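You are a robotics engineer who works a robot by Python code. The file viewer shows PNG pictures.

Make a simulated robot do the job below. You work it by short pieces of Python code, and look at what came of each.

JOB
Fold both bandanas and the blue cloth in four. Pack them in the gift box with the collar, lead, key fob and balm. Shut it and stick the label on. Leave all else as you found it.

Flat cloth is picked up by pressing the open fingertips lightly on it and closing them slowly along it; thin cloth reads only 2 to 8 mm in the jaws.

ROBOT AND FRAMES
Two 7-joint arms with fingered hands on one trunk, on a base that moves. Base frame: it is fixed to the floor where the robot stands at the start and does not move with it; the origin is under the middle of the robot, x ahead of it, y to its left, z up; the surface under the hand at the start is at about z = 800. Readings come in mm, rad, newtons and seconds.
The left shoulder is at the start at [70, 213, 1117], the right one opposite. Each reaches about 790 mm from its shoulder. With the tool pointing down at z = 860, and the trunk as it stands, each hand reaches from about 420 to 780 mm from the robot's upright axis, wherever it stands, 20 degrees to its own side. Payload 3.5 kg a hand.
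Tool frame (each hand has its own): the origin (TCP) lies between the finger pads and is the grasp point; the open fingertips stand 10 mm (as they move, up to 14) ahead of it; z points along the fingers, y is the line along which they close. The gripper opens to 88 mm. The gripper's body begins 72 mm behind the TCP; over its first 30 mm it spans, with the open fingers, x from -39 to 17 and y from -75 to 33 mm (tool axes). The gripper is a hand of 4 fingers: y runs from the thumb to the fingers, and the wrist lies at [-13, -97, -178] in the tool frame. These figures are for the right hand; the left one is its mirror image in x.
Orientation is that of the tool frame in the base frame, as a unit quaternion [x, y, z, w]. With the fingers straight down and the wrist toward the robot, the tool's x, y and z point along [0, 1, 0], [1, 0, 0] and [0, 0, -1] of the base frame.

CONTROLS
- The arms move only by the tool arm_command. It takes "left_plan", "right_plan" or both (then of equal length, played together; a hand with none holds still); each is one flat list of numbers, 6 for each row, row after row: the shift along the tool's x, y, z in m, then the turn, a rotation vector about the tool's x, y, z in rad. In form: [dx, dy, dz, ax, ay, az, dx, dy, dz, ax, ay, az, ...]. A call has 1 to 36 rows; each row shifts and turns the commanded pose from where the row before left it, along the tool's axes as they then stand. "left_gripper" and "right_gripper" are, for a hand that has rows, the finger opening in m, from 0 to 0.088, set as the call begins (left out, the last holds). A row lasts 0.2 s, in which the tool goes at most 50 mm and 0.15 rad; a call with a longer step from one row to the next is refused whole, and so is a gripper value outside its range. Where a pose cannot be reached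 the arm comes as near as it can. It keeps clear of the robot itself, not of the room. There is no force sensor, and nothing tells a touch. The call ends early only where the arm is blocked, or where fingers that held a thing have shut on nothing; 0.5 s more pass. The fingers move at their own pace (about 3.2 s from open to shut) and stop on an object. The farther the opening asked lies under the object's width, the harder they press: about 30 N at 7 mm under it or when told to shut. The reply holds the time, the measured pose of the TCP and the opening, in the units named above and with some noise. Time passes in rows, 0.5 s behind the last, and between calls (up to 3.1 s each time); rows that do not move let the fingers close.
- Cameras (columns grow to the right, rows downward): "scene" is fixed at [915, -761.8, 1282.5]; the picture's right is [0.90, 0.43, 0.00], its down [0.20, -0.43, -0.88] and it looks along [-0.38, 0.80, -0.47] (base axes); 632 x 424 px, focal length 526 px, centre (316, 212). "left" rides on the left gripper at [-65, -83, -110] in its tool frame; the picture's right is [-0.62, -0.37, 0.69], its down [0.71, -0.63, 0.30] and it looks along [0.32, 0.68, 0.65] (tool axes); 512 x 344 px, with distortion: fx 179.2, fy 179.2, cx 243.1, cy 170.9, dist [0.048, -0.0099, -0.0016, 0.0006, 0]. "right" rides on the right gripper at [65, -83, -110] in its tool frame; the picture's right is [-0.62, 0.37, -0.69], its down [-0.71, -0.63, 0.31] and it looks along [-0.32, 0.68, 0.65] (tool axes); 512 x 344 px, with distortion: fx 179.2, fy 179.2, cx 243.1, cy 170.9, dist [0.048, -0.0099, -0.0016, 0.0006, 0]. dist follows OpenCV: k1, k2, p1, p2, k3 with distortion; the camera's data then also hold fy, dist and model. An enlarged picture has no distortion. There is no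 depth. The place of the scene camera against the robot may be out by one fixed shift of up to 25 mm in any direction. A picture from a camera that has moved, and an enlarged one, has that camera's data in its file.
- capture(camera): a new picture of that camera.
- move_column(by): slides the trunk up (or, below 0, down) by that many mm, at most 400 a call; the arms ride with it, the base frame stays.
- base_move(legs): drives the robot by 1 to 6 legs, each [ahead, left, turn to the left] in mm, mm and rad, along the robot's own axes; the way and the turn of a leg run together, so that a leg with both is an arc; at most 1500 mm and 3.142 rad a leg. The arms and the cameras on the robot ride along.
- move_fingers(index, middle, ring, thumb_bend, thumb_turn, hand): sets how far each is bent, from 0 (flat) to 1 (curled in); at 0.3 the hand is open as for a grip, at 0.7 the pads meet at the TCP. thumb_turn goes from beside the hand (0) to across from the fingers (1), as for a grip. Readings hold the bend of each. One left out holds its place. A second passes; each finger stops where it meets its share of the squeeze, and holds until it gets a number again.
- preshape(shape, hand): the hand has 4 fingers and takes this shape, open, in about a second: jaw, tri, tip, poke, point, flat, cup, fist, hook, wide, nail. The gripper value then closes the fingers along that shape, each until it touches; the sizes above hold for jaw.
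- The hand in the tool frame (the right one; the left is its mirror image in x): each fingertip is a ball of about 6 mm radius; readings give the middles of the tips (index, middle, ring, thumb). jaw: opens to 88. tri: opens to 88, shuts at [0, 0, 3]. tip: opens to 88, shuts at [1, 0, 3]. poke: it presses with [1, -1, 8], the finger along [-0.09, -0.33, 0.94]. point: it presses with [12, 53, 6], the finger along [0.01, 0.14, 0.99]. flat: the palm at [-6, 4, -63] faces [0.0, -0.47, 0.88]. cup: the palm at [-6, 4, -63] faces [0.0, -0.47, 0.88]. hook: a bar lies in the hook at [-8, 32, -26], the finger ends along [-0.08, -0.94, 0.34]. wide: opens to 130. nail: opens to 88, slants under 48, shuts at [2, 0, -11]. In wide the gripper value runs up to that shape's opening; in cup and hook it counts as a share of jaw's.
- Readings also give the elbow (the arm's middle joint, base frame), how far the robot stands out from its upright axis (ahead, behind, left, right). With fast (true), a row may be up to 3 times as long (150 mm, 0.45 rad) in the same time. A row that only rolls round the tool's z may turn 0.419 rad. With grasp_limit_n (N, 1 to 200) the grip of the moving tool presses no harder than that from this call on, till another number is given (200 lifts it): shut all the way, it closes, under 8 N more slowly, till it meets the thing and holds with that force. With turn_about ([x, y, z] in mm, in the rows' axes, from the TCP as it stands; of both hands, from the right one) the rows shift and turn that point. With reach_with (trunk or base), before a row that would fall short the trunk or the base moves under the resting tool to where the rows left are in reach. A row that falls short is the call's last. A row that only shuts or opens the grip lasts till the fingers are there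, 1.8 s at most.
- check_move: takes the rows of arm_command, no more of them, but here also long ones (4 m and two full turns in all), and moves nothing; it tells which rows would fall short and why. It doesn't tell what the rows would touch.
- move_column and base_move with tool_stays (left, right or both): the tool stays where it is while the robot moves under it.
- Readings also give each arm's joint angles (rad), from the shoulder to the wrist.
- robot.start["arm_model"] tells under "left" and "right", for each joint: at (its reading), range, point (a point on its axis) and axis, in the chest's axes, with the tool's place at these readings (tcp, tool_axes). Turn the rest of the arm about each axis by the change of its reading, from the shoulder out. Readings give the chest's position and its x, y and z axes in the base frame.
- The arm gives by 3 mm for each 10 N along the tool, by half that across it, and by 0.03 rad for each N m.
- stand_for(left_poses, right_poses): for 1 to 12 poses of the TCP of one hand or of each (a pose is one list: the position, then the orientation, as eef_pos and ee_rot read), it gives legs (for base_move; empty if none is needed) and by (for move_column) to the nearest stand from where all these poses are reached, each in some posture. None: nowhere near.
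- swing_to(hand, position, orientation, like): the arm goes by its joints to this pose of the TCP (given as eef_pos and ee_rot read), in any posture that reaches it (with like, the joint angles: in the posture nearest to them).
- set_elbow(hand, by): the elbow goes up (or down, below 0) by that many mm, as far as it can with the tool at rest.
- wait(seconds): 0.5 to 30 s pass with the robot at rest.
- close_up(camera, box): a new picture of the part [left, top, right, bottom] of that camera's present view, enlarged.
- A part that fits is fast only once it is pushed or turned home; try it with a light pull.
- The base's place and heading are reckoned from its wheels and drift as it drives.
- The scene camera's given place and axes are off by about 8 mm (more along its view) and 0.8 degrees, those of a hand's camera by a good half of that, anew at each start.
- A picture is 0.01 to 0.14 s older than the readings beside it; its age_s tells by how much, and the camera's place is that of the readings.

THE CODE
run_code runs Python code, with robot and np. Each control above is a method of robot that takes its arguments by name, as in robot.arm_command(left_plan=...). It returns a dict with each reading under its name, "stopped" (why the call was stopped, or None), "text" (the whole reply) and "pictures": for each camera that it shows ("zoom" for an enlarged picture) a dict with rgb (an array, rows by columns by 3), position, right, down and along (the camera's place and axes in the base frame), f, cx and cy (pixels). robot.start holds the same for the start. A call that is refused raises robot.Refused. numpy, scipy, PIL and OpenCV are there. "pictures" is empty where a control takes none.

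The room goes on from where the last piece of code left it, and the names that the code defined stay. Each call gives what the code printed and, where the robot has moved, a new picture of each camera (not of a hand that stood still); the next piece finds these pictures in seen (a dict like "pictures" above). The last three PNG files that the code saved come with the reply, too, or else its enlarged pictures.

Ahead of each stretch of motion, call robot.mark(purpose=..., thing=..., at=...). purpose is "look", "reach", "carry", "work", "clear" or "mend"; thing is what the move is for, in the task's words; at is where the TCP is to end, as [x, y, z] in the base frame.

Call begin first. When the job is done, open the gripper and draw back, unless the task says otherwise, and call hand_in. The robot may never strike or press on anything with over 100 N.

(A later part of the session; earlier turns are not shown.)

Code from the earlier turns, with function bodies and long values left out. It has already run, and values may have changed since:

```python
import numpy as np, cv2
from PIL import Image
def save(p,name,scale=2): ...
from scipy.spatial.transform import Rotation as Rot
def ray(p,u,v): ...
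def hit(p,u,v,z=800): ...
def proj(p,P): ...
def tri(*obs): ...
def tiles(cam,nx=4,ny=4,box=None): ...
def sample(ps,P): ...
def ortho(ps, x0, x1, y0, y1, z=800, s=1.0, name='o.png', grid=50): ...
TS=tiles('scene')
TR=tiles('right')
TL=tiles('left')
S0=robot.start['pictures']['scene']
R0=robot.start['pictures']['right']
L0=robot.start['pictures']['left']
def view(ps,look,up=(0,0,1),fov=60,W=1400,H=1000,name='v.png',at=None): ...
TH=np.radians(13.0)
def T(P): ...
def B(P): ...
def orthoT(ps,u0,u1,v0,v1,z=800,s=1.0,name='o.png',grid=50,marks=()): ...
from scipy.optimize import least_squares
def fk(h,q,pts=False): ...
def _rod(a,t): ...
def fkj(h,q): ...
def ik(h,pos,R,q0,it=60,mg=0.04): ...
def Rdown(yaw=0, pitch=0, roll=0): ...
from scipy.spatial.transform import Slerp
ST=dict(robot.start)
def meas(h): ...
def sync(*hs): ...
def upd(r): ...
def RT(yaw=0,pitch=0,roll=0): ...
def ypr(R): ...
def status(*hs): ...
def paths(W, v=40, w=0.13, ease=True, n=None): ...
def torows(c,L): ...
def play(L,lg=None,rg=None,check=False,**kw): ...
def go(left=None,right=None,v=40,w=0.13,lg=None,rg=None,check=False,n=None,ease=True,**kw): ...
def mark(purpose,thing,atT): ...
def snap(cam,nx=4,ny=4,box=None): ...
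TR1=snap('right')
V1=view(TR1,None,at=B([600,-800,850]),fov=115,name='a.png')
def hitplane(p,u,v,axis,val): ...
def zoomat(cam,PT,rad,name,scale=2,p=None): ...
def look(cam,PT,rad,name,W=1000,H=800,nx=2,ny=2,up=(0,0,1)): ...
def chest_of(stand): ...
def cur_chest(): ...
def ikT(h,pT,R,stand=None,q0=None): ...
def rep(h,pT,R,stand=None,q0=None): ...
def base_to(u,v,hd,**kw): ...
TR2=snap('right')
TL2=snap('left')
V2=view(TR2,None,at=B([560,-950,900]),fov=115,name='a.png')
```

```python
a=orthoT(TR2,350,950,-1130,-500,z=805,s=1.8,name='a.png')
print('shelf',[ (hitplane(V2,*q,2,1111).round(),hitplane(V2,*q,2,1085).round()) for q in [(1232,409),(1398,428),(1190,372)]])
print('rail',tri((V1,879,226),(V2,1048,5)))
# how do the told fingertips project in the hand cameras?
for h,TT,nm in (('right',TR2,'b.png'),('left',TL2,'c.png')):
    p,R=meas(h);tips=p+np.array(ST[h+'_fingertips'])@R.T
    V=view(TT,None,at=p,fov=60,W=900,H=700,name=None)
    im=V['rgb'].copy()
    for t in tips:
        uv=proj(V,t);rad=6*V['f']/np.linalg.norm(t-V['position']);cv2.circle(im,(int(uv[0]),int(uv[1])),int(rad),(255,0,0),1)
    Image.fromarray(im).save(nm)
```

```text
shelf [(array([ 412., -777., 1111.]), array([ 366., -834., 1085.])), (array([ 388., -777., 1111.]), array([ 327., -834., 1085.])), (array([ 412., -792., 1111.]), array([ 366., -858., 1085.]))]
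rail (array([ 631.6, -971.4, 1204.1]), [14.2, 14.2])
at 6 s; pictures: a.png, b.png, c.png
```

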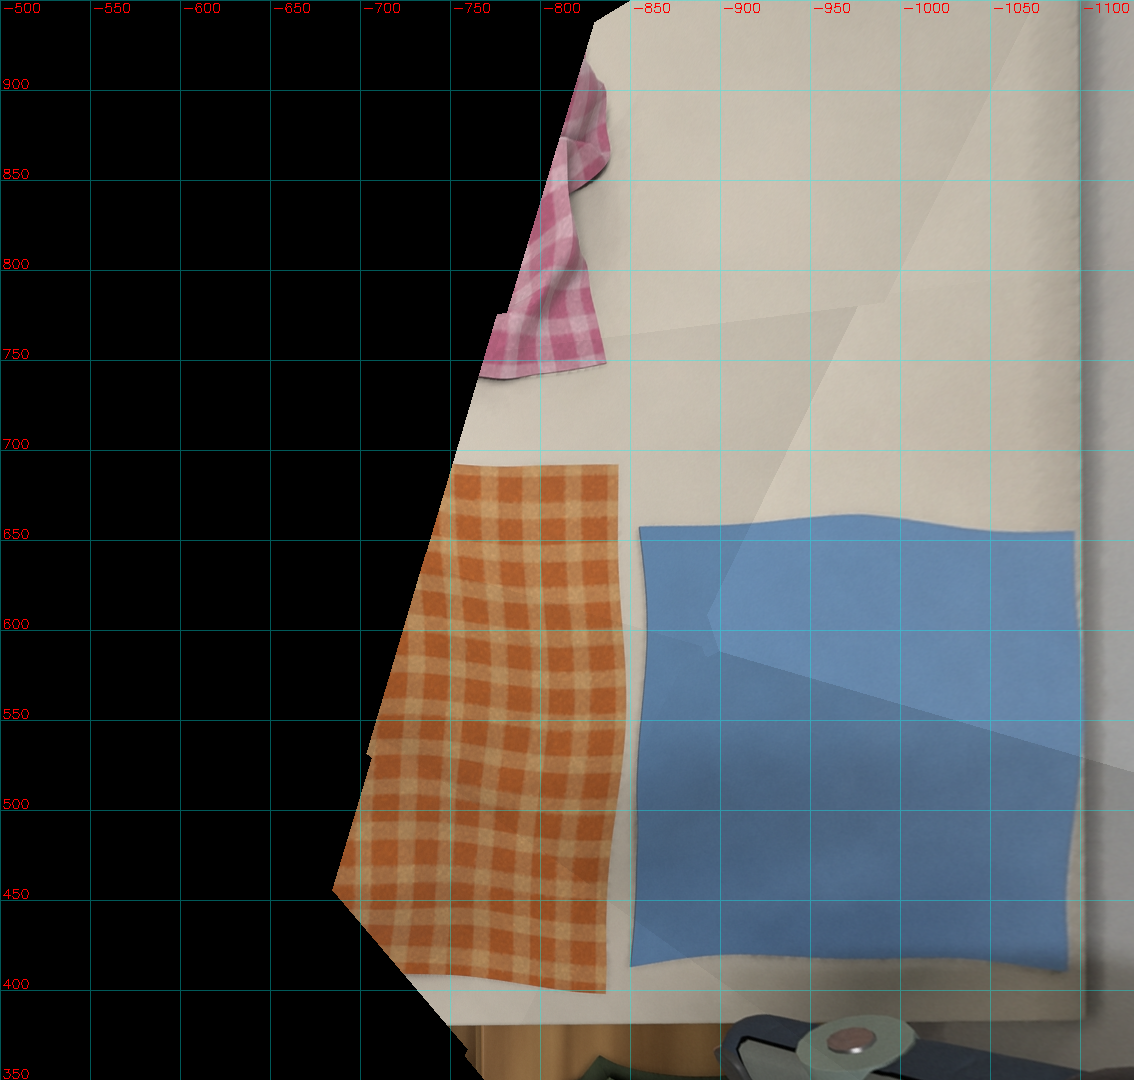

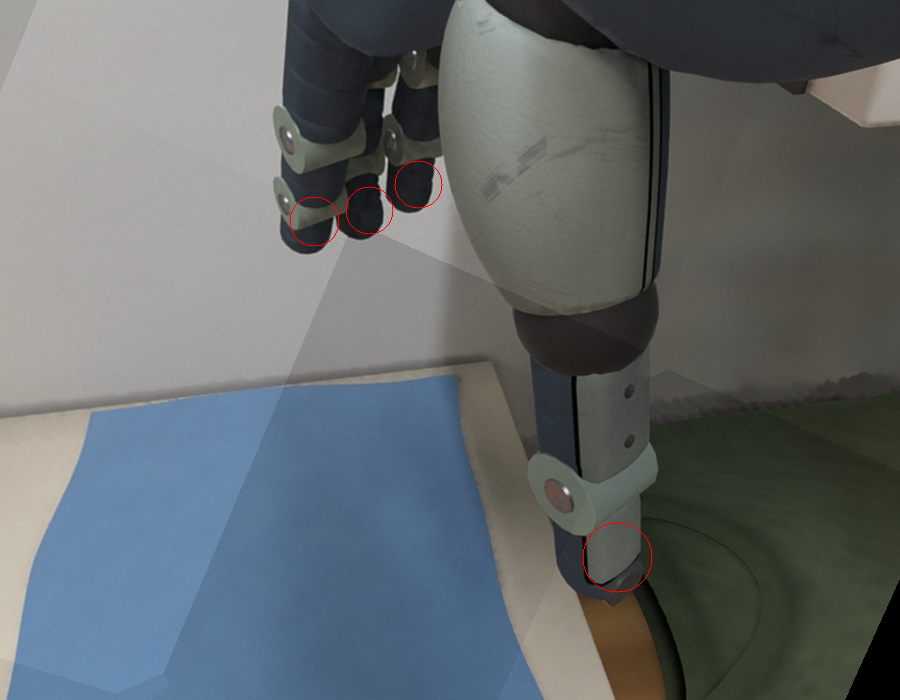

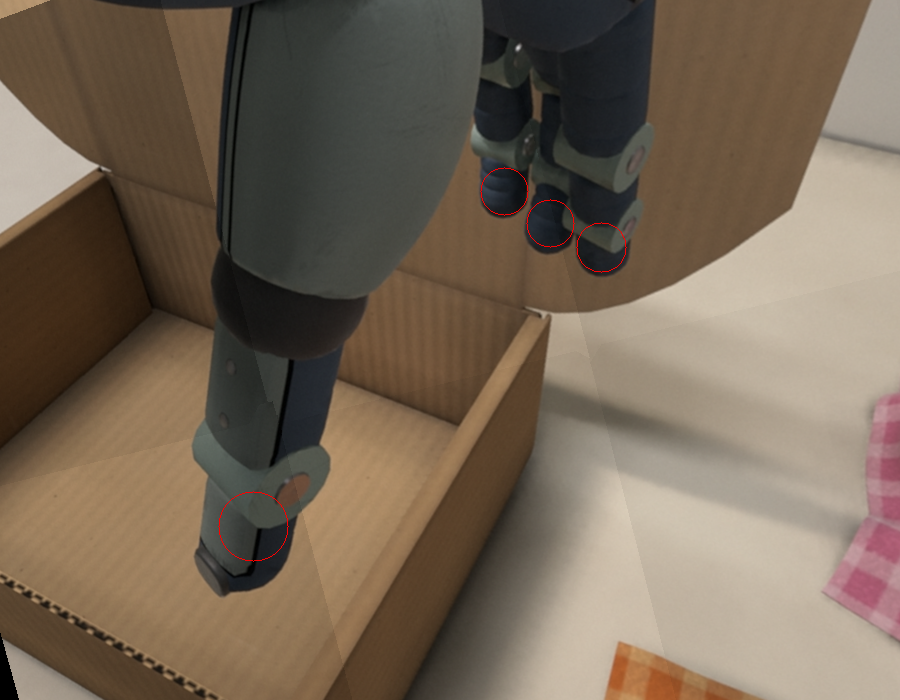

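```python
for stand in [(60.7,-455.6,-12.4,1180),(60.7,-455.6,-12.4,1217)]:
    print(stand)
    for h,v,yw in (('left',-575,-25),('right',-805,-25)):
        q=None
        for p,pt in (([432,v,900],0),([425,v,812],0),([550,v,930],0),([685,v-5,815],0),([685,v-5,815],10)):
            q=rep(h,p,RT(yw,pt),stand,q)
```

```text
(60.7, -455.6, -12.4, 1180)
   left [432, -575, 900] ypr [-25.  -0.   0.] OK  q 2.25 -0.32 0.83 2.12 0.76 0.41 0.52 elb [ 366. -420. 1338.] wr [ 349. -523. 1078.]
   left [425, -575, 812] ypr [-25.  -0.   0.] OK  q 1.89 -0.36 0.73 1.96 0.86 0.62 0.47 elb [ 402. -436. 1245.] wr [ 342. -523.  990.]
   left [550, -575, 930] ypr [-25.  -0.   0.] OK  q 2.17 -0.06 0.75 1.82 0.64 0.24 0.03 elb [ 412. -352. 1329.] wr [ 467. -523. 1108.]
   left [685, -580, 815] ypr [-25.  -0.   0.] OK  q 1.67 -0.14 0.52 1.01 0.38 0.02 -0.33 elb [ 445. -377. 1186.] wr [ 602. -528.  993.]
   left [685, -580, 815] ypr [-25.  10.   0.] OK  q 1.69 -0.10 0.51 1.17 0.31 0.32 -0.31 elb [ 449. -365. 1191.] wr [ 576. -515.  973.]
   right [432, -805, 900] ypr [-25.  -0.   0.] OK  q 2.26 0.70 0.42 2.28 0.71 0.62 -0.09 elb [ 233. -895. 1310.] wr [ 339. -775. 1078.]
   right [425, -805, 812] ypr [-25.  -0.   0.] OK  q 1.94 0.69 0.40 2.14 0.48 0.81 -0.24 elb [ 265. -900. 1242.] wr [ 332. -775.  990.]
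   right [550, -805, 930] ypr [-25.  -0.   0.] OK  q 2.16 0.54 0.60 1.84 0.73 0.31 -0.18 elb [ 276. -860. 1306.] wr [ 457. -775. 1108.]
   right [685, -810, 815] ypr [-25.  -0.   0.] OK  q 1.59 0.18 0.62 0.83 0.52 -0.00 -0.37 elb [ 360. -774. 1164.] wr [ 592. -780.  993.]
   right [685, -810, 815] ypr [-25.  10.   0.] OK  q 1.62 0.23 0.61 1.04 0.45 0.31 -0.33 elb [ 355. -790. 1172.] wr [ 565. -768.  974.]
(60.7, -455.6, -12.4, 1217)
   left [432, -575, 900] ypr [-25.  -0.   0.] OK  q 2.12 -0.36 0.77 2.06 0.78 0.49 0.52 elb [ 380. -432. 1340.] wr [ 349. -522. 1078.]
   left [425, -575, 812] ypr [-25.  -0.   0.] OK  q 1.73 -0.33 0.70 1.87 0.87 0.70 0.38 elb [ 414. -430. 1239.] wr [ 342. -523.  990.]
   left [550, -575, 930] ypr [-25.  -0.   0.] OK  q 2.05 -0.07 0.74 1.78 0.64 0.32 -0.00 elb [ 427. -357. 1335.] wr [ 467. -523. 1108.]
   left [685, -580, 815] ypr [-25.  -0.   0.] OK  q 1.55 -0.15 0.52 0.88 0.37 0.02 -0.38 elb [ 441. -380. 1186.] wr [ 602. -528.  993.]
   left [685, -580, 815] ypr [-25.  10.   0.] OK  q 1.57 -0.11 0.51 1.06 0.28 0.33 -0.36 elb [ 447. -368. 1192.] wr [ 576. -515.  974.]
   right [432, -805, 900] ypr [-25.  -0.   0.] OK  q 2.14 0.67 0.39 2.23 0.61 0.70 -0.13 elb [ 252. -894. 1323.] wr [ 339. -775. 1078.]
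   right [425, -805, 812] ypr [-25.  -0.   0.] OK  q 1.82 0.65 0.38 2.05 0.36 0.85 -0.30 elb [ 279. -894. 1251.] wr [ 332. -775.  990.]
   right [550, -805, 930] ypr [-25.  -0.   0.] OK  q 2.05 0.54 0.61 1.80 0.69 0.38 -0.20 elb [ 288. -863. 1318.] wr [ 457. -775. 1108.]
   right [685, -810, 815] ypr [-25.  -0.   0.] OK  q 1.46 0.14 0.63 0.68 0.48 -0.02 -0.40 elb [ 359. -762. 1164.] wr [ 592. -780.  993.]
   right [685, -810, 815] ypr [-25.  10.   0.] OK  q 1.50 0.20 0.63 0.91 0.40 0.30 -0.37 elb [ 355. -781. 1174.] wr [ 565. -768.  973.]
at 6 s; pictures: none, as the robot has not moved
```

```python
SHELF=(np.array([-400,-1110,1070.]),np.array([388,-833,1122.]))
def boxdist(P,bx):
    return np.linalg.norm(np.maximum(np.maximum(bx[0]-P,P-bx[1]),0),axis=-1)
def armclear(P,bx=SHELF):
    pts=np.vstack([np.linspace(P[a],P[b],15) for a,b in ((1,3),(3,4),(4,5),(5,6))])
    return boxdist(pts,bx).min()
def track(h,poses,stand=None,q0=None,verbose=True):
    c,Rc=chest_of(stand) if stand is not None else cur_chest()
    q=np.array(ST[h+'_joint angles'] if q0 is None else q0)
    p0,R0_=fk(h,q);p0=Rc@p0+c;R0_=Rc@R0_
    U,_,Vt=np.linalg.svd(R0_);R0_=U@Vt
    for pT,R in poses:
        p1=B(pT);sl=Slerp([0,1],Rot.from_matrix([R0_,R]));cl=1e9;worst=0
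        for s in np.linspace(0,1,9)[1:]:
            q,n,P=ik(h,Rc.T@(p0+(p1-p0)*s-c),Rc.T@sl(s).as_matrix(),q,it=40);P=T(P@Rc.T+c)
            cl=min(cl,armclear(P));worst=max(worst,n)
        p0,R0_=p1,R
        if verbose: print('  ',h,np.round(pT),'ypr',ypr(R).round(),'OK ' if worst<1 else 'NO %.0f/%.0f'%(worst,n),'q',' '.join('%.2f'%a for a in q),'elb',P[3].round(),'j5',P[4].round(),'shelf %.0f/%.0f'%(armclear(P),cl))
    return q
for z in (1117,1190):
  for yw in (-25,-45,-60):
    print(z,yw)
    track('right',[([425,-812,900],RT(yw)),([425,-812,812],RT(yw)),([550,-812,930],RT(yw)),([680,-815,815],RT(yw))],(60.7,-455.6,-12.4,z))
```

```text
1117 -25
   right [ 425 -812  900] ypr [-25.  -0.   0.] OK  q 2.52 0.75 0.40 2.36 0.81 0.44 -0.07 elb [ 187. -897. 1286.] j5 [ 318. -778. 1149.] shelf 46/46
   right [ 425 -812  812] ypr [-25.  -0.   0.] OK  q 2.19 0.74 0.39 2.26 0.64 0.69 -0.17 elb [ 234. -905. 1228.] j5 [ 331. -790. 1062.] shelf 2/2
   right [ 550 -812  930] ypr [-25.  -0.   0.] OK  q 2.34 0.53 0.57 1.86 0.76 0.16 -0.18 elb [ 251. -854. 1283.] j5 [ 425. -770. 1172.] shelf 80/14
   right [ 680 -815  815] ypr [-25.  -0.   0.] OK  q 1.79 0.22 0.57 1.03 0.55 -0.02 -0.31 elb [ 353. -787. 1159.] j5 [ 546. -766. 1050.] shelf 53/51
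1117 -45
   right [ 425 -812  900] ypr [-45.  -0.   0.] OK  q 2.45 0.49 0.46 2.33 0.98 0.35 0.52 elb [ 238. -841. 1308.] j5 [ 339. -727. 1145.] shelf 68/66
   right [ 425 -812  812] ypr [-45.  -0.   0.] OK  q 2.14 0.43 0.42 2.23 0.91 0.59 0.57 elb [ 295. -838. 1244.] j5 [ 356. -730. 1058.] shelf 57/57
   right [ 550 -812  930] ypr [-45.  -0.   0.] OK  q 2.32 0.34 0.55 1.80 0.93 0.08 0.27 elb [ 280. -807. 1294.] j5 [ 446. -724. 1169.] shelf 117/64
   right [ 680 -815  815] ypr [-45.  -0.   0.] OK  q 1.75 0.05 0.47 0.88 0.75 -0.13 0.07 elb [ 369. -740. 1147.] j5 [ 566. -720. 1045.] shelf 96/92
1117 -60
   right [ 425 -812  900] ypr [-60.  -0.   0.] OK  q 2.41 0.35 0.50 2.27 1.08 0.19 0.85 elb [ 263. -808. 1311.] j5 [ 357. -699. 1140.] shelf 79/77
   right [ 425 -812  812] ypr [-60.  -0.   0.] OK  q 2.12 0.29 0.45 2.17 1.03 0.41 0.93 elb [ 318. -802. 1245.] j5 [ 372. -700. 1053.] shelf 85/84
   right [ 550 -812  930] ypr [-60.  -0.   0.] OK  q 2.29 0.21 0.54 1.70 1.03 -0.06 0.53 elb [ 300. -773. 1292.] j5 [ 466. -695. 1163.] shelf 135/91
   right [ 680 -815  815] ypr [-60.  -0.   0.] OK  q 1.65 -0.11 0.33 0.60 0.88 -0.36 0.28 elb [ 376. -699. 1113.] j5 [ 584. -689. 1032.] shelf 134/119
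1190 -25
   right [ 425 -812  900] ypr [-25.  -0.   0.] OK  q 2.26 0.72 0.36 2.28 0.65 0.65 -0.14 elb [ 230. -900. 1316.] j5 [ 329. -788. 1150.] shelf 46/46
   right [ 425 -812  812] ypr [-25.  -0.   0.] OK  q 1.92 0.69 0.36 2.11 0.41 0.81 -0.29 elb [ 266. -901. 1247.] j5 [ 335. -800. 1060.] shelf 4/4
   right [ 550 -812  930] ypr [-25.  -0.   0.] OK  q 2.15 0.52 0.55 1.82 0.67 0.31 -0.18 elb [ 279. -858. 1315.] j5 [ 433. -776. 1176.] shelf 81/10
   right [ 680 -815  815] ypr [-25.  -0.   0.] OK  q 1.59 0.18 0.57 0.85 0.48 -0.00 -0.33 elb [ 360. -775. 1172.] j5 [ 547. -767. 1051.] shelf 65/64
1190 -45
   right [ 425 -812  900] ypr [-45.  -0.   0.] OK  q 2.20 0.42 0.41 2.25 0.91 0.55 0.57 elb [ 287. -835. 1331.] j5 [ 354. -730. 1146.] shelf 68/65
   right [ 425 -812  812] ypr [-45.  -0.   0.] OK  q 1.90 0.37 0.38 2.07 0.81 0.71 0.56 elb [ 326. -830. 1256.] j5 [ 365. -734. 1058.] shelf 61/61
   right [ 550 -812  930] ypr [-45.  -0.   0.] OK  q 2.15 0.31 0.51 1.76 0.85 0.22 0.32 elb [ 311. -806. 1326.] j5 [ 454. -727. 1173.] shelf 117/68
   right [ 680 -815  815] ypr [-45.  -0.   0.] OK  q 1.53 -0.01 0.42 0.65 0.67 -0.13 0.07 elb [ 371. -725. 1153.] j5 [ 566. -720. 1044.] shelf 110/104
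1190 -60
   right [ 425 -812  900] ypr [-60.  -0.   0.] OK  q 2.17 0.29 0.45 2.19 1.03 0.37 0.93 elb [ 310. -801. 1331.] j5 [ 370. -700. 1141.] shelf 79/76
   right [ 425 -812  812] ypr [-60.  -0.   0.] OK  q 1.88 0.23 0.40 2.01 0.97 0.52 0.95 elb [ 346. -792. 1254.] j5 [ 380. -702. 1053.] shelf 91/84
   right [ 550 -812  930] ypr [-60.  -0.   0.] OK  q 2.12 0.18 0.50 1.67 0.97 0.07 0.60 elb [ 329. -772. 1322.] j5 [ 473. -698. 1168.] shelf 138/97
   right [ 680 -815  815] ypr [-60.  -0.   0.] OK  q 1.34 -0.18 -0.04 0.26 0.67 -0.59 0.49 elb [ 362. -685. 1096.] j5 [ 571. -691. 1019.] shelf 147/130
at 6 s; pictures: none, as the robot has not moved
```

```python
WL=[([490,-560,975],RT(-45)),([419,-578,870],RT(-62))]
WR=[([440,-806,975],RT(-66,4)),([417,-811,870],RT(-65))]
track('left',WL+[([419,-578,812],RT(-62)),([550,-578,930],RT(-62)),([672,-584,818],RT(-62))])
track('right',WR+[([417,-811,812],RT(-65)),([550,-811,930],RT(-55)),([675,-815,818],RT(-45))])
go(left=WL,right=WR,check=True)
```

```text
left [ 490 -560  975] ypr [-45.  -0.   0.] OK  q 2.54 0.14 0.81 2.11 0.46 0.05 -0.23 elb [ 360. -281. 1348.] j5 [ 402. -453. 1213.] shelf 334/334
   left [ 419 -578  870] ypr [-62.  -0.   0.] OK  q 2.27 0.03 0.77 2.22 0.30 0.39 -0.48 elb [ 406. -325. 1291.] j5 [ 386. -462. 1116.] shelf 324/324
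   left [ 419 -578  812] ypr [-62.  -0.   0.] OK  q 2.09 -0.03 0.69 2.14 0.24 0.52 -0.57 elb [ 431. -344. 1243.] j5 [ 395. -465. 1058.] shelf 341/326
   left [ 550 -578  930] ypr [-62.  -0.   0.] OK  q 2.30 0.15 0.67 1.81 0.21 -0.07 -0.72 elb [ 411. -286. 1295.] j5 [ 491. -447. 1163.] shelf 348/333
   left [ 672 -584  818] ypr [-62.  -0.   0.] OK  q 1.82 0.03 0.55 1.11 0.06 -0.29 -0.91 elb [ 460. -329. 1166.] j5 [ 599. -454. 1044.] shelf 426/355
   right [ 440 -806  975] ypr [-66.   4.  -0.] OK  q 2.59 0.28 0.59 2.23 1.19 -0.07 0.89 elb [ 239. -779. 1349.] j5 [ 361. -668. 1198.] shelf 89/89
   right [ 417 -811  870] ypr [-65.  -0.   0.] OK  q 2.31 0.30 0.50 2.28 1.10 0.22 1.02 elb [ 292. -799. 1292.] j5 [ 362. -690. 1109.] shelf 99/83
   right [ 417 -811  812] ypr [-65.  -0.   0.] OK  q 2.12 0.25 0.46 2.20 1.07 0.36 1.07 elb [ 327. -794. 1244.] j5 [ 372. -691. 1051.] shelf 92/92
   right [ 550 -811  930] ypr [-55.  -0.   0.] OK  q 2.32 0.25 0.53 1.77 0.99 -0.01 0.47 elb [ 297. -783. 1297.] j5 [ 458. -703. 1165.] shelf 131/97
   right [ 675 -815  818] ypr [-45.  -0.   0.] OK  q 1.82 0.05 0.42 1.00 0.71 -0.11 0.15 elb [ 371. -744. 1163.] j5 [ 561. -721. 1048.] shelf 96/96
9 rows: every row is in reach
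at 6 s; pictures: scene
```

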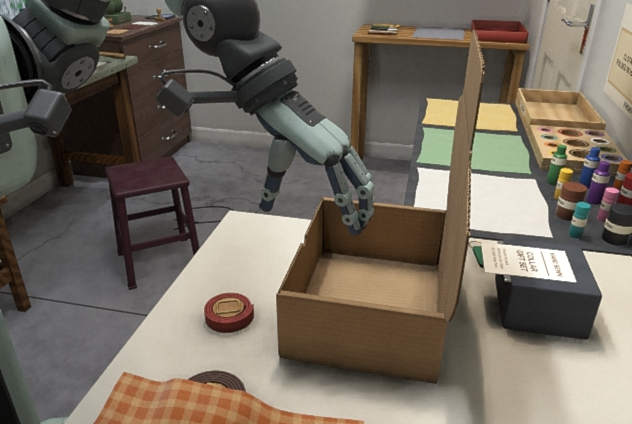

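```python
mark('reach','orange bandana',[417,-811,870])
go(left=WL,right=WR,lg=44,rg=44)
status()
def armnow(h):
    c,Rc=cur_chest();P=fkj(h,ST[h+'_joint angles'])[3];return T(P@Rc.T+c)
print(armclear(armnow('right')),ST['left_fingertips'],ST['right_fingertips'])
TR3=snap('right');TL3=snap('left');TS3=snap('scene')
def tipsT(h):
    p,R=meas(h);return T(p+np.array(ST[h+'_fingertips'])@R.T)
orthoT(TR3,340,720,-950,-570,z=802,s=2.5,name='a.png',grid=20,marks=tipsT('right'))
orthoT(TL3,340,720,-800,-420,z=802,s=2.5,name='b.png',grid=20,marks=tipsT('left'));
```

```text
left T [ 418.8 -577.6  869.6] ypr [-61.8  -0.1   0. ] w 44.4 err [-0.2  0.4 -0.4] elb [ 402.8 -327.  1295.2] q [2.29, 0.02, 0.76, 2.23, 0.29, 0.39, -0.47]
right T [ 418.4 -810.5  870.3] ypr [-65.1   0.    0.1] w 44.4 err [1.4 0.5 0.3] elb [ 292.4 -786.9 1299. ] q [2.34, 0.26, 0.46, 2.29, 1.05, 0.21, 1.04]
t 8.9 stopped None base T [  60.7 -455.6] -12.4 chest z 1116.4
99.77674871908488 [[-5.3, 28.0, 3.0], [9.3, 28.2, 3.1], [23.2, 27.8, 0.3], [0.2, -28.9, 2.6]] [[4.7, 28.4, 3.0], [-8.6, 28.7, 3.1], [-22.5, 28.1, -0.7], [-0.1, -28.8, 2.0]]
at 9 s; pictures: scene, right, left, a.png, b.png
```

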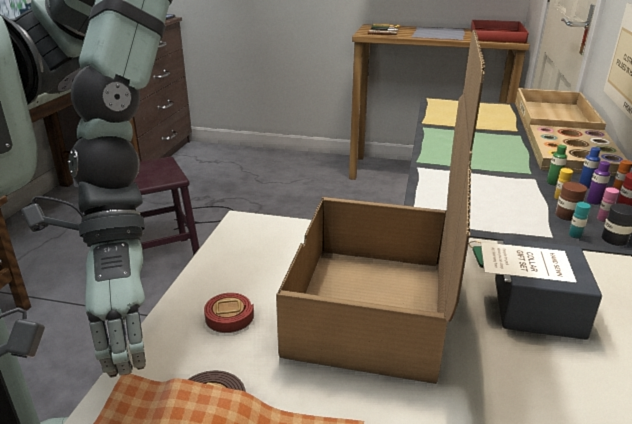

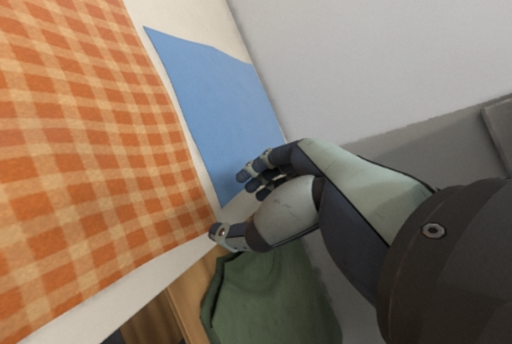

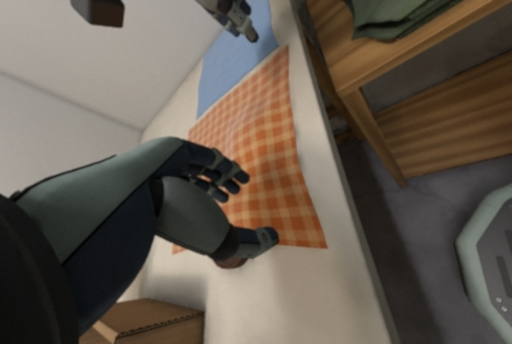

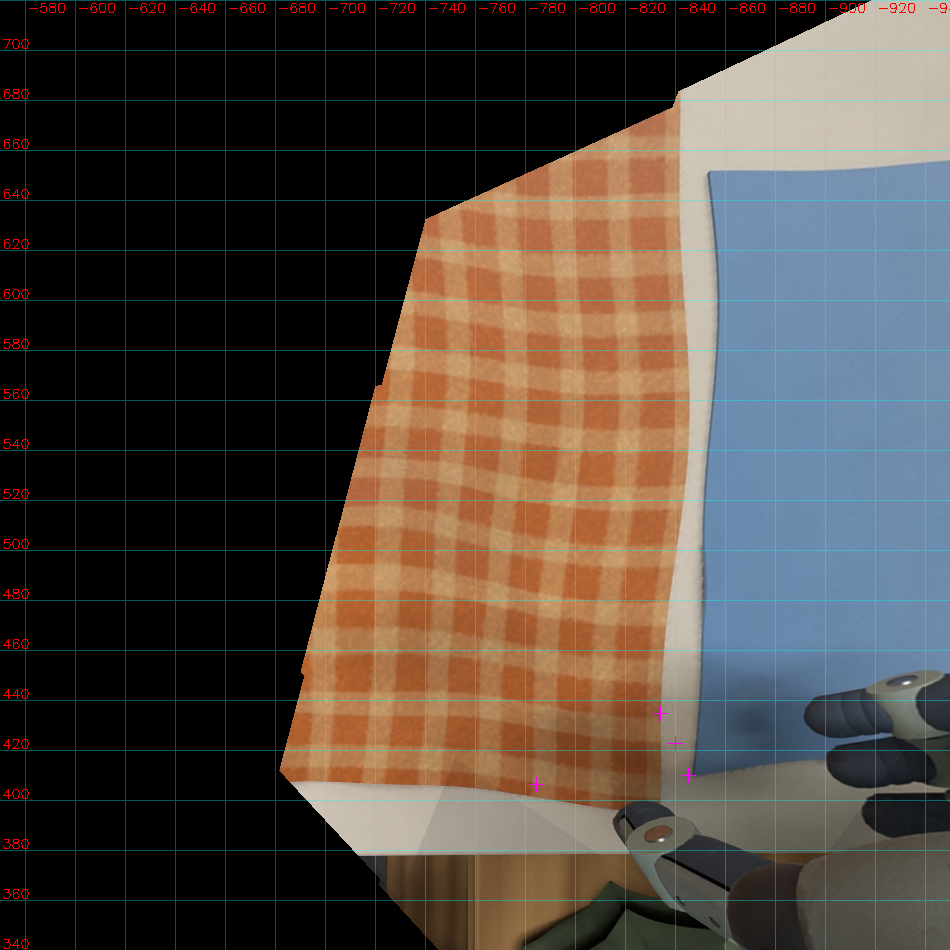

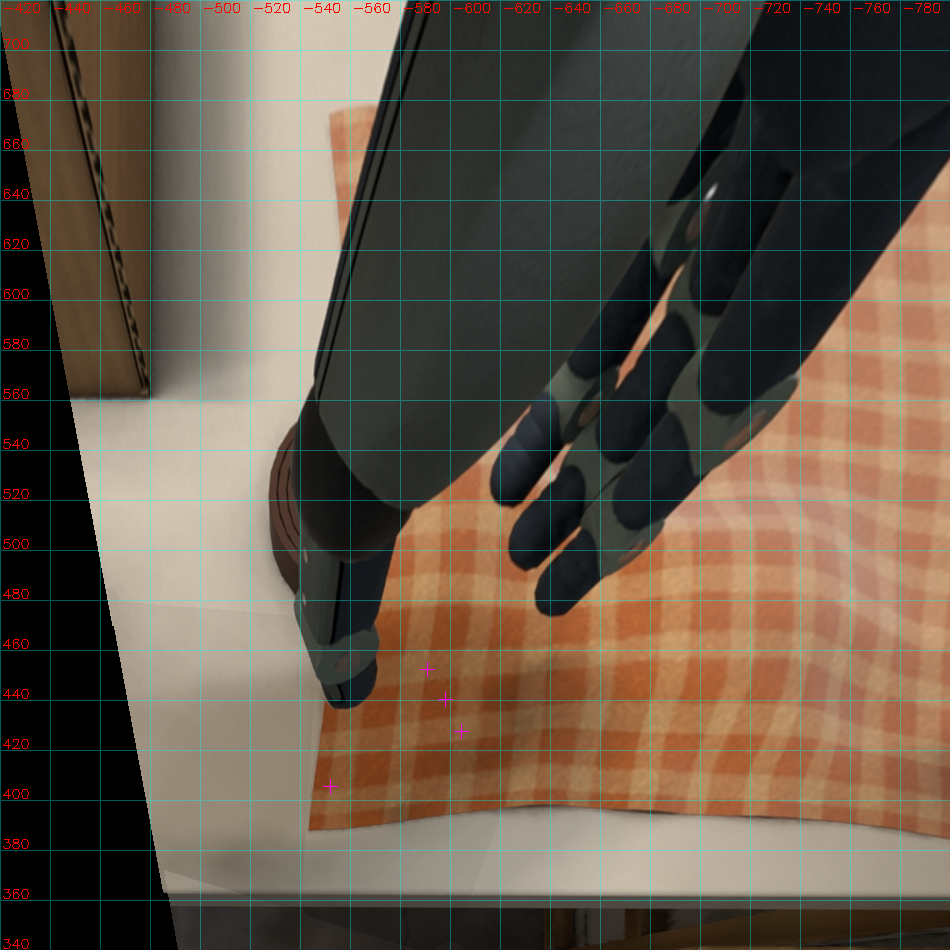

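```python
VIEWS={}
def addview(name,cam,ps,st,stand):
    d=dict(cam=cam,ps=ps,stand=stand)
    if cam!='scene':
        # tool pose from the camera's told pose
        d['tips']=np.array(st[cam+'_fingertips']) if st else None
    VIEWS[name]=d
addview('S0','scene',TS+[S0],None,0);addview('R0','right',TR+[R0],robot.start,0);addview('L0','left',TL+[L0],robot.start,0)
addview('R1','right',TR1,None,0);addview('R2','right',TR2,None,1);addview('L2','left',TL2,None,1)
addview('R3','right',TR3,ST,1);addview('L3','left',TL3,ST,1)
FEAT={'oNL':(398,-537,802),'oNR':(398,-830,802),'oFL':(688,-550,802),'oFR':(690,-840,802),'bNL':(410,-845,802),'bFL':(655,-850,802),'bFR':(655,-1092,802),'bNR':(410,-1090,802),
'pNL':(748,-622,802),'pNR':(745,-832,802),'pFL':(928,-642,802),'xFRb':(570,-475,801),'xFLb':(570,-228,801),'xFRt':(570,-472,905),'xFLt':(570,-226,905)}
def sheet(items,name,half=35,s=2.5,cols=8):
    ims=[]
    for vn,fn,c in items:
        im=orthoT(VIEWS[vn]['ps'],c[0]-half,c[0]+half,c[1]-half,c[1]+half,z=c[2],s=s,name=None,grid=0).copy()
        n=im.shape[0]
        for k in range(-30,31,10):
            x=int(round((half+k)*s));L=9 if k==0 else 4
            cv2.line(im,(x,n-1),(x,n-1-L),(0,255,255),1);cv2.line(im,(0,x),(L,x),(0,255,255),1)
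        cv2.putText(im,vn+' '+fn,(2,12),0,0.45,(255,0,0),1);ims.append(im)
    n=ims[0].shape[0];rows=-(-len(ims)//cols);out=np.zeros((rows*200,cols*200,3),np.uint8)
    for i,im in enumerate(ims): out[(i//cols)*200:(i//cols)*200+n,(i%cols)*200:(i%cols)*200+n]=im
    Image.fromarray(out).save(name)
items=[]
for fn,c in FEAT.items():
    for vn,V in VIEWS.items():
        p=V['ps'][-1];uv=proj(p,B(c));H,W=p['rgb'].shape[:2]
        if np.all(np.isfinite(uv)) and 0<uv[0]<W and 0<uv[1]<H: items.append((vn,fn,c))
print(len(items))
sheet(items[:35],'a.png',cols=7);sheet(items[35:],'b.png',cols=7)
```

```text
66
at 9 s; pictures: a.png, b.png
```

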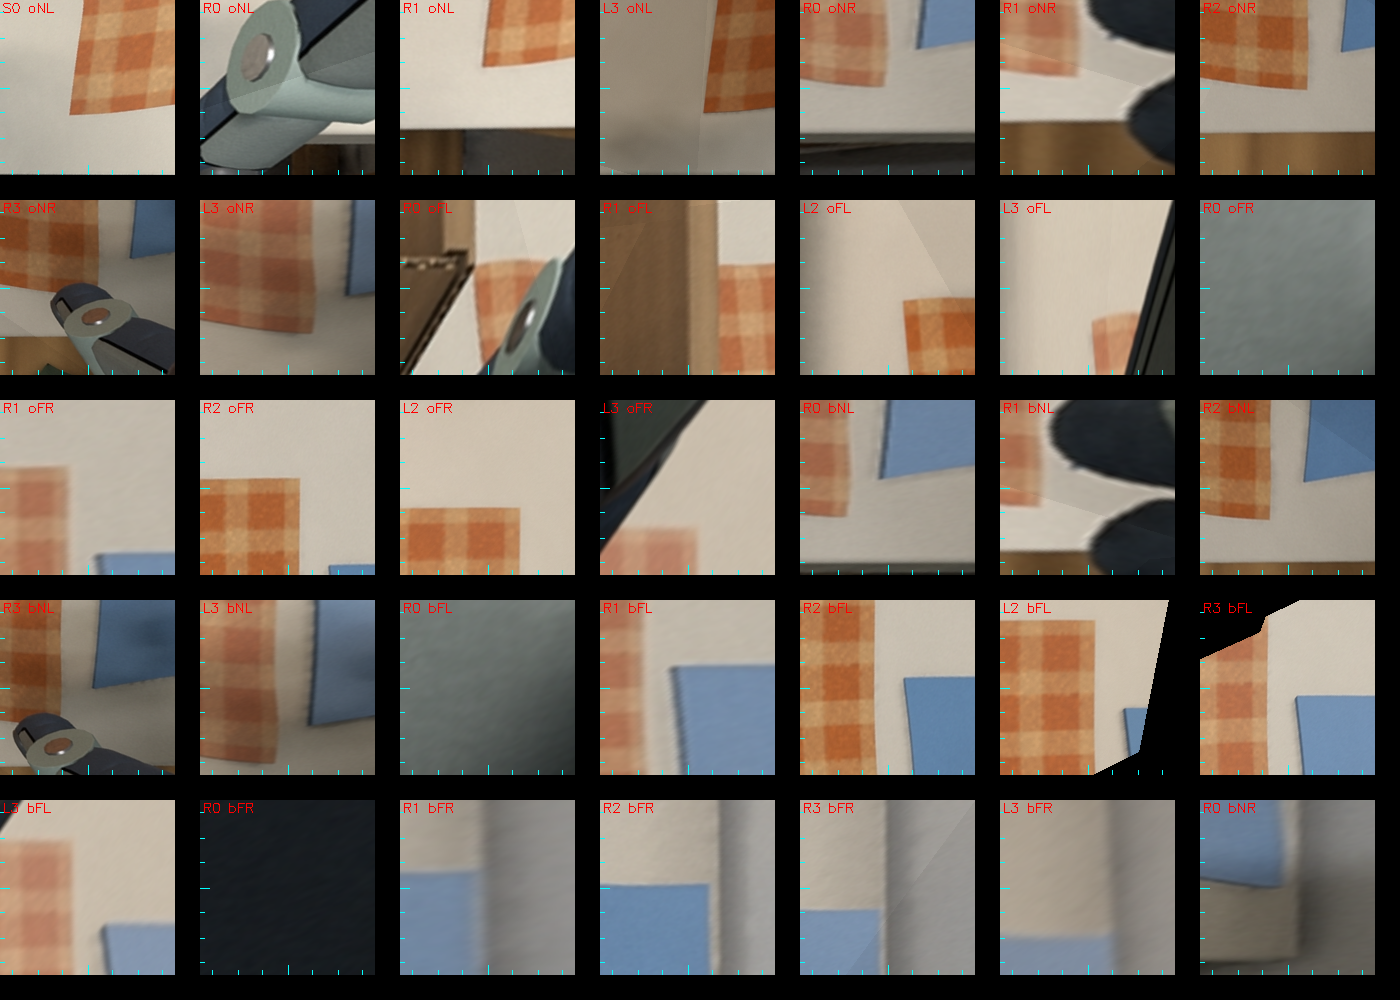

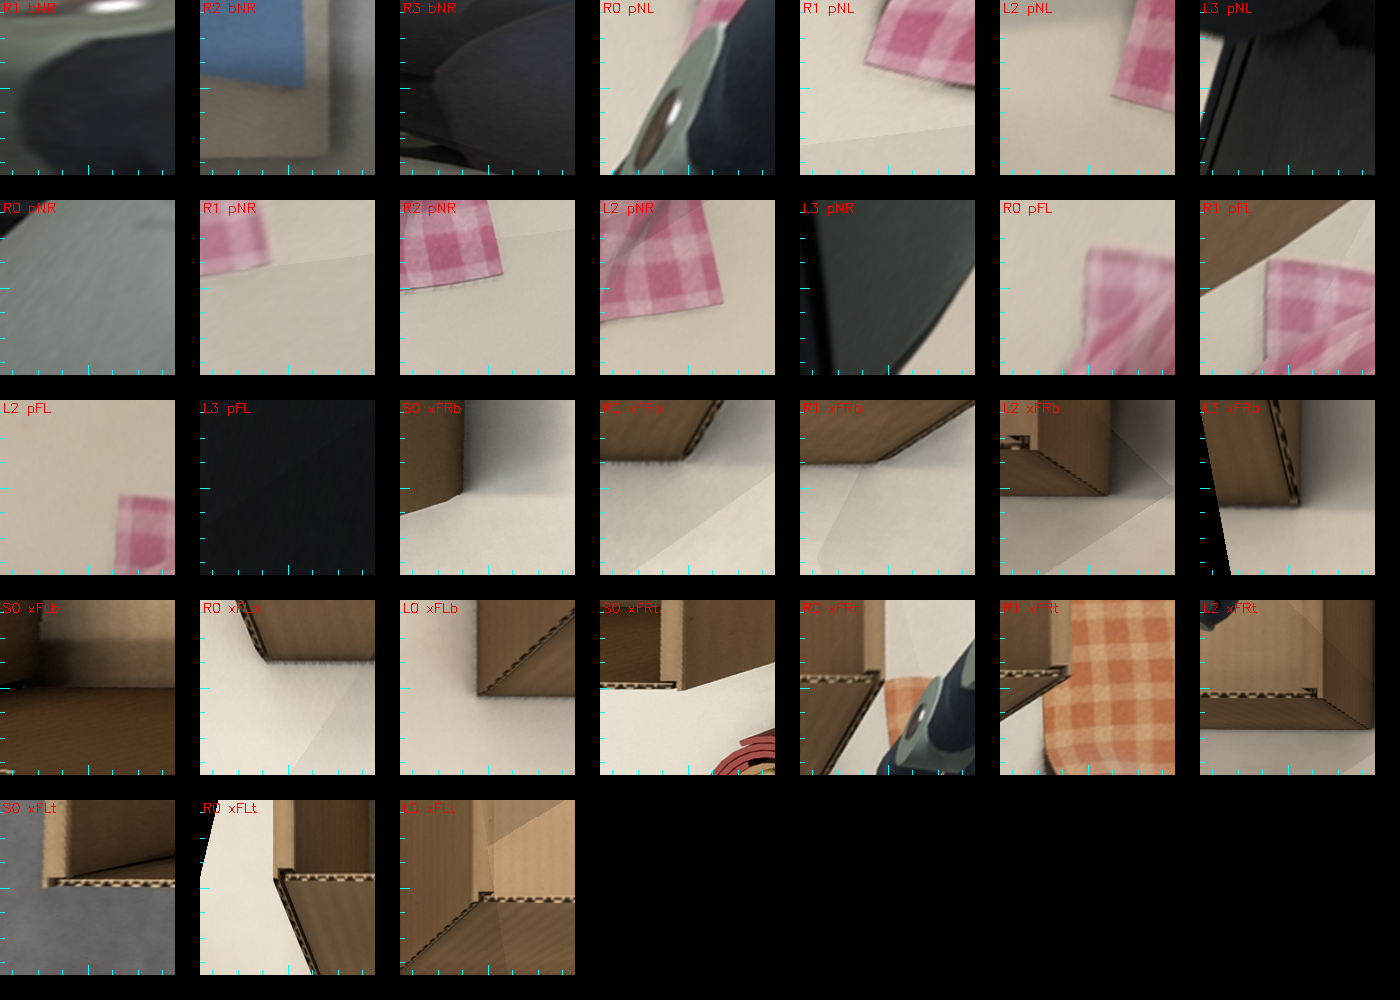

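```python
OBS=[]
def addobs(items,picks,half=35,s=2.5,cols=7):
    for i,(x,y) in picks.items():
        vn,fn,c=items[i];x-=(i%cols)*200;y-=(i//cols)*200
        P=B([c[0]+half-y/s,c[1]+half-x/s,c[2]]);o=np.array(VIEWS[vn]['ps'][-1]['position']);d=(P-o)/np.linalg.norm(P-o)
        OBS.append((vn,fn,d))
addobs(items[:35],{0:(70,115),2:(484,67),3:(704,113),4:(885,87),5:(1079,77),6:(1307,89),8:(312,333),11:(904,300),12:(1092,321),14:(69,467),15:(299,478),16:(520,508),17:(697,528),18:(883,478),20:(1305,481),21:(95,688),22:(313,725),24:(675,666),25:(905,678),26:(1125,708),27:(1297,697),28:(106,925),30:(476,871),31:(708,884),32:(880,910),34:(1281,886)})
addobs(items[35:],{1:(303,87),4:(865,63),5:(1112,96),8:(272,263),9:(503,274),10:(723,303),12:(1089,248),13:(1268,260),14:(119,494),16:(463,493),17:(686,458),18:(880,462),19:(1108,495),20:(1300,505),22:(265,659),23:(478,695),24:(683,690),25:(884,680),26:(1071,675),27:(1323,697),28:(44,887),29:(274,880),30:(473,902)})
addview('S3','scene',TS3,None,1)
def tipsB(st,h):
    p=np.array(st[h+'_eef_pos']);R=Rot.from_quat(st[h+'_ee_rot']).as_matrix();return p+np.array(st[h+'_fingertips'])@R.T
ST3=dict(ST)
TV=[('R3','right',ST3),('L3','left',ST3),('L3','right',ST3),('S3','left',ST3),('S0','left',robot.start),('S0','right',robot.start)]
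out=np.zeros((1000,1500,3),np.uint8);TVV=[]
for i,(vn,h,st) in enumerate(TV):
    tips=tipsB(st,h);c=tips.mean(0)*0.67+tips[3]*0.33;o=VIEWS[vn]['ps'][-1]['position']
    V=view(VIEWS[vn]['ps'],None,at=c,fov=2*np.degrees(np.arctan((50 if st is ST3 else 75)/np.linalg.norm(c-o))),W=500,H=500,name=None);TVV.append(V)
    im=np.clip(255*(V['rgb']/255.)**0.6,0,255).astype(np.uint8)
    for t in tips:
        uv=proj(V,t);rad=6*V['f']/np.linalg.norm(t-V['position']);cv2.circle(im,(int(uv[0]),int(uv[1])),int(rad),(255,0,0),1)
        print(vn,h,uv+[(i%3)*500,(i//3)*500],round(rad))
    out[(i//3)*500:(i//3)*500+500,(i%3)*500:(i%3)*500+500]=im
Image.fromarray(out).save('a.png')
```

```text
R3 right [132.1 200.6] 28
R3 right [181.  174.3] 27
R3 right [230.7 137.2] 26
R3 right [335.5 350.6] 33
L3 left [871.  201.7] 28
L3 left [817. 173.] 27
L3 left [767.9 138.9] 26
L3 left [665.  349.9] 33
L3 right [1193.3  210. ] 28
L3 right [1254.2  207.9] 28
L3 right [1318.1  190.1] 28
L3 right [1243.7  306.9] 33
S3 left [173.3 840.9] 31
S3 left [247.1 851.2] 31
S3 left [318.6 847.9] 31
S3 left [253.6 658.9] 29
S0 left [891.3 783.7] 21
S0 left [912.8 773. ] 20
S0 left [927.8 749.5] 20
S0 left [592.7 731.8] 20
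S0 right [1395.6  790. ] 21
S0 right [1362.9  809.7] 21
S0 right [1332.1  816.2] 21
S0 right [1146.   699.6] 19
at 9 s; pictures: a.png
```

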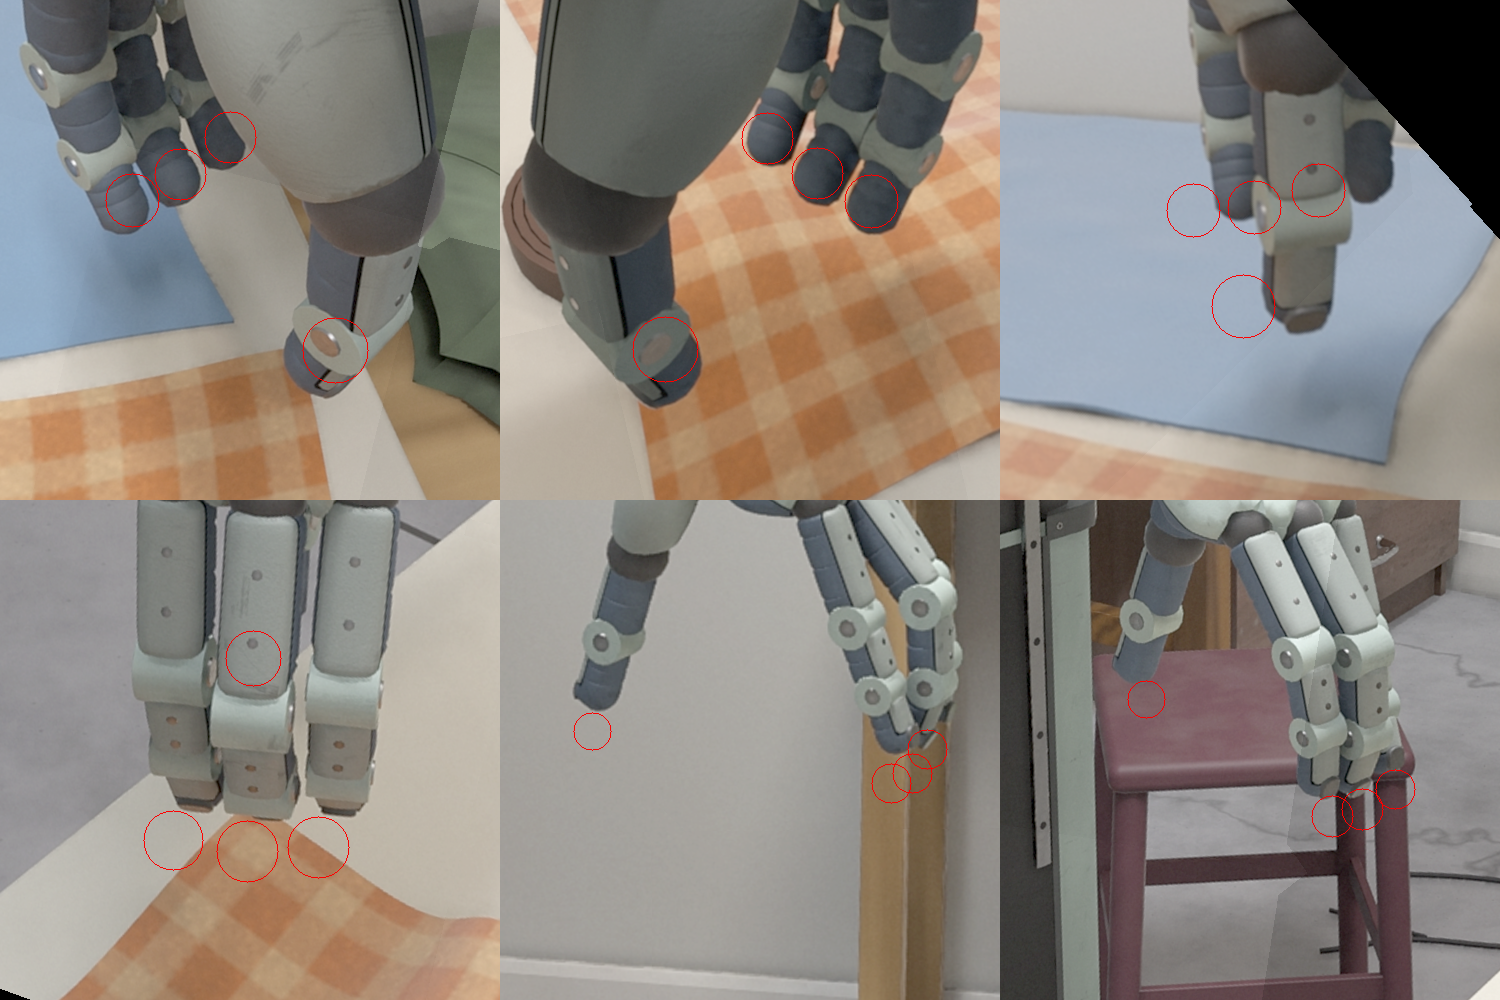

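```python
TIPOBS=[]
def addtip(i,picks,sig=1.0):
    vn,h,st=TV[i];tips=tipsB(st,h)
    for k,(x,y) in picks.items():
        o,d=ray(TVV[i],x-(i%3)*500,y-(i//3)*500)
        TIPOBS.append((vn,h,('0' if st is robot.start else '3'),tips[k],d,sig))
addtip(0,{0:(120,206),1:(171,179),2:(218,142),3:(319,363)},0.7)
addtip(1,{0:(872,205),1:(819,178),2:(772,139),3:(665,372)},0.7)
addtip(2,{0:(1241,191),2:(1366,174),3:(1298,298)},0.8)
addtip(3,{0:(190,775),1:(257,784),2:(340,779)},1.5)
addtip(4,{0:(895,733),3:(598,690)},1.2)
addtip(5,{2:(1320,776),3:(1135,662)},1.2)
def camR(p): return np.array([p['right'],p['down'],p['along']]).T
def rv(w): return cv2.Rodrigues(np.asarray(w,float))[0]
def solve_ba():
    par={};pri={}
    def add(n,x0,s): par[n]=np.array(x0,float);pri[n]=np.broadcast_to(np.array(s,float),par[n].shape)
    for c in('left','right'):
        add('cr'+c,[0]*3,0.007);add('ct'+c,[0]*3,3.5);add('arm'+c,[0]*3,2.0)
    add('crscene',[0]*3,0.012);add('ctscene',[0]*3,10)
    for vn,V in VIEWS.items():
        if V['cam']!='scene': add('vt'+vn,[0]*3,1.2);add('vr'+vn,[0]*3,0.002)
        if V['stand'] and 'st%d'%V['stand'] not in par: add('st%d'%V['stand'],[0]*3,[10,10,0.01])
    for fn in {o[1] for o in OBS}: add('f'+fn,B(FEAT[fn]),200)
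    add('zt',[800],20)
    names=list(par);idx=np.cumsum([0]+[len(par[n]) for n in names]);x0=np.concatenate([par[n] for n in names]);sg=np.concatenate([pri[n] for n in names])
    def world(X,stand,P,vec=False):
        if not stand:return P
        s=X['st%d'%stand];R=rv([0,0,s[2]]);c=STANDS[stand]
        return R@P if vec else R@(P-c)+c+[s[0],s[1],0]
    def camray(X,vn,d):
        V=VIEWS[vn];p=V['ps'][-1];Rc=camR(p);c=V['cam']
        o=np.array(p['position'])+Rc@X['ct'+c];d=Rc@rv(X['cr'+c])@Rc.T@d
        if c=='scene':return o,d
        o=o+X['arm'+c]+X['vt'+vn];d=rv(X['vr'+vn])@d
        return world(X,V['stand'],o),world(X,V['stand'],d,True)
    def res(z,show=False):
        x=x0+z*sg;X={n:x[idx[i]:idx[i+1]] for i,n in enumerate(names)};r=[z]
        for vn,fn,d in OBS:
            o,dd=camray(X,vn,d);q=X['f'+fn]-o;e=np.cross(q,dd);r.append(e/(0.4+np.linalg.norm(q)*0.001))
            if show and np.linalg.norm(e)>1.5:print(vn,fn,np.linalg.norm(e).round(1))
        for vn,h,k,P,d,s in TIPOBS:
            hv=h[0].upper()+k;o,dd=camray(X,vn,d);c=np.array(VIEWS[hv]['ps'][-1]['position'])
            Pw=world(X,VIEWS[hv]['stand'],c+rv(X['vr'+hv])@(P-c)+X['arm'+h]+X['vt'+hv]);e=np.cross(Pw-o,dd);r.append(e/s)
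            if show and np.linalg.norm(e)>1.5:print('tip',vn,h,np.linalg.norm(e).round(1))
        for fn in {o[1] for o in OBS}:
            if fn[0] in 'obp' or fn[-1]=='b': r.append([(X['f'+fn][2]-X['zt'][0]-(2 if fn[0]=='b' else 1 if fn[0]!='x' else 0))/0.8])
        return X if show else np.concatenate(r)
    s=least_squares(res,np.zeros(len(x0)),loss='soft_l1',f_scale=2)
    cov=np.linalg.inv(s.jac.T@s.jac);sd=np.sqrt(np.diag(cov))*sg
    X=res(s.x,True)
    for i,n in enumerate(names):
        k=1000 if n[:2] in('cr','vr') else 1
        print(n,T(X[n]) if n[0]=='f' or n[:3]=='arm' or n[:2]=='vt' else X[n]*([1,1,1000] if n[:2]=='st' else k),'+-',sd[idx[i]:idx[i+1]]*k)
    return X
STANDS={1:B([60.7,-455.6,0])}
X=solve_ba()
```

```text
tip L3 left 1.6
tip S3 left 1.9
crleft [-4.9 -6.   1.9] +- [4.  3.2 3.1]
ctleft [-0.6  0.4  5.9] +- [0.7 0.8 1.1]
armleft [1.9 0.6 0.6] +- [1.8 1.7 1.6]
crright [-5.7  2.7 -1.5] +- [3.2 2.9 3. ]
ctright [ 1.5  1.1 -1.6] +- [0.6 0.7 1.2]
armright [-2.2 -0.6 -0.2] +- [1.8 1.7 1.6]
crscene [-2.  -5.3 -4.7] +- [5.1 5.7 4.4]
ctscene [ 6.9 10.7  3.5] +- [4.7 4.2 4.1]
vtR0 [-0.6  1.1 -2.3] +- [1.  1.  1.2]
vrR0 [0.4 3.5 2.4] +- [1.7 2.3 2. ]
vtL0 [ 0.5 -0.2  0.2] +- [1.1 1.1 1.1]
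vrL0 [-0.2 -0.9  0.2] +- [1.9 2.  2. ]
vtR1 [ 0.  -0.8  0.6] +- [1.  1.1 1.1]
vrR1 [-1.  -0.7 -2.5] +- [1.8 1.7 2. ]
vtR2 [-0.6 -0.2  0. ] +- [1. 1. 1.]
vrR2 [-0.1  0.7 -1.1] +- [1.8 1.8 1.8]
st1 [1.5 1.  4.6] +- [2.  2.7 0. ]
vtL2 [-0.5  0.1  0.2] +- [1. 1. 1.]
vrL2 [-0.3 -0.  -0.3] +- [1.8 1.8 1.8]
vtR3 [ 0.5 -0.2  1. ] +- [1. 1. 1.]
vrR3 [-1.5 -1.9  0.7] +- [2.  2.  1.8]
vtL3 [ 0.7  0.3 -0.2] +- [1. 1. 1.]
vrL3 [ 1.1 -0.8  1. ] +- [1.9 1.9 1.8]
fbFL [ 657.  -856.2  798.5] +- [3.2 3.5 2. ]
fxFLb [ 575.8 -220.2  797. ] +- [2.2 2.1 2. ]
fbNL [ 407.7 -851.1  799. ] +- [3.1 3.5 1.9]
foFR [ 692.5 -844.   797.9] +- [3.3 3.5 2. ]
fbNR [  404.9 -1098.9   798.9] +- [4.1 4.9 2. ]
fxFLt [ 574.6 -219.1  896.5] +- [2.1 2.  1.9]
foNR [ 392.4 -837.3  798.2] +- [3.  3.5 1.9]
fxFRt [ 575.1 -477.   896.2] +- [2.2 2.1 1.8]
fpNL [ 754.9 -622.7  797.7] +- [2.9 2.8 2. ]
fpNR [ 749.7 -837.2  797.9] +- [3.4 3.6 2. ]
fxFRb [ 575.3 -476.   797.8] +- [2.2 2.1 1.9]
fpFL [ 937.1 -644.4  797.8] +- [3.9 3.2 2. ]
foFL [ 692.3 -547.8  797.8] +- [2.7 2.5 2. ]
fbFR [  653.4 -1101.1   798.7] +- [4.3 4.9 2. ]
foNL [ 398.4 -541.7  798.1] +- [2.3 2.3 1.9]
zt [796.9] +- [1.9]
at 9 s; pictures: none, as the robot has not moved
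```

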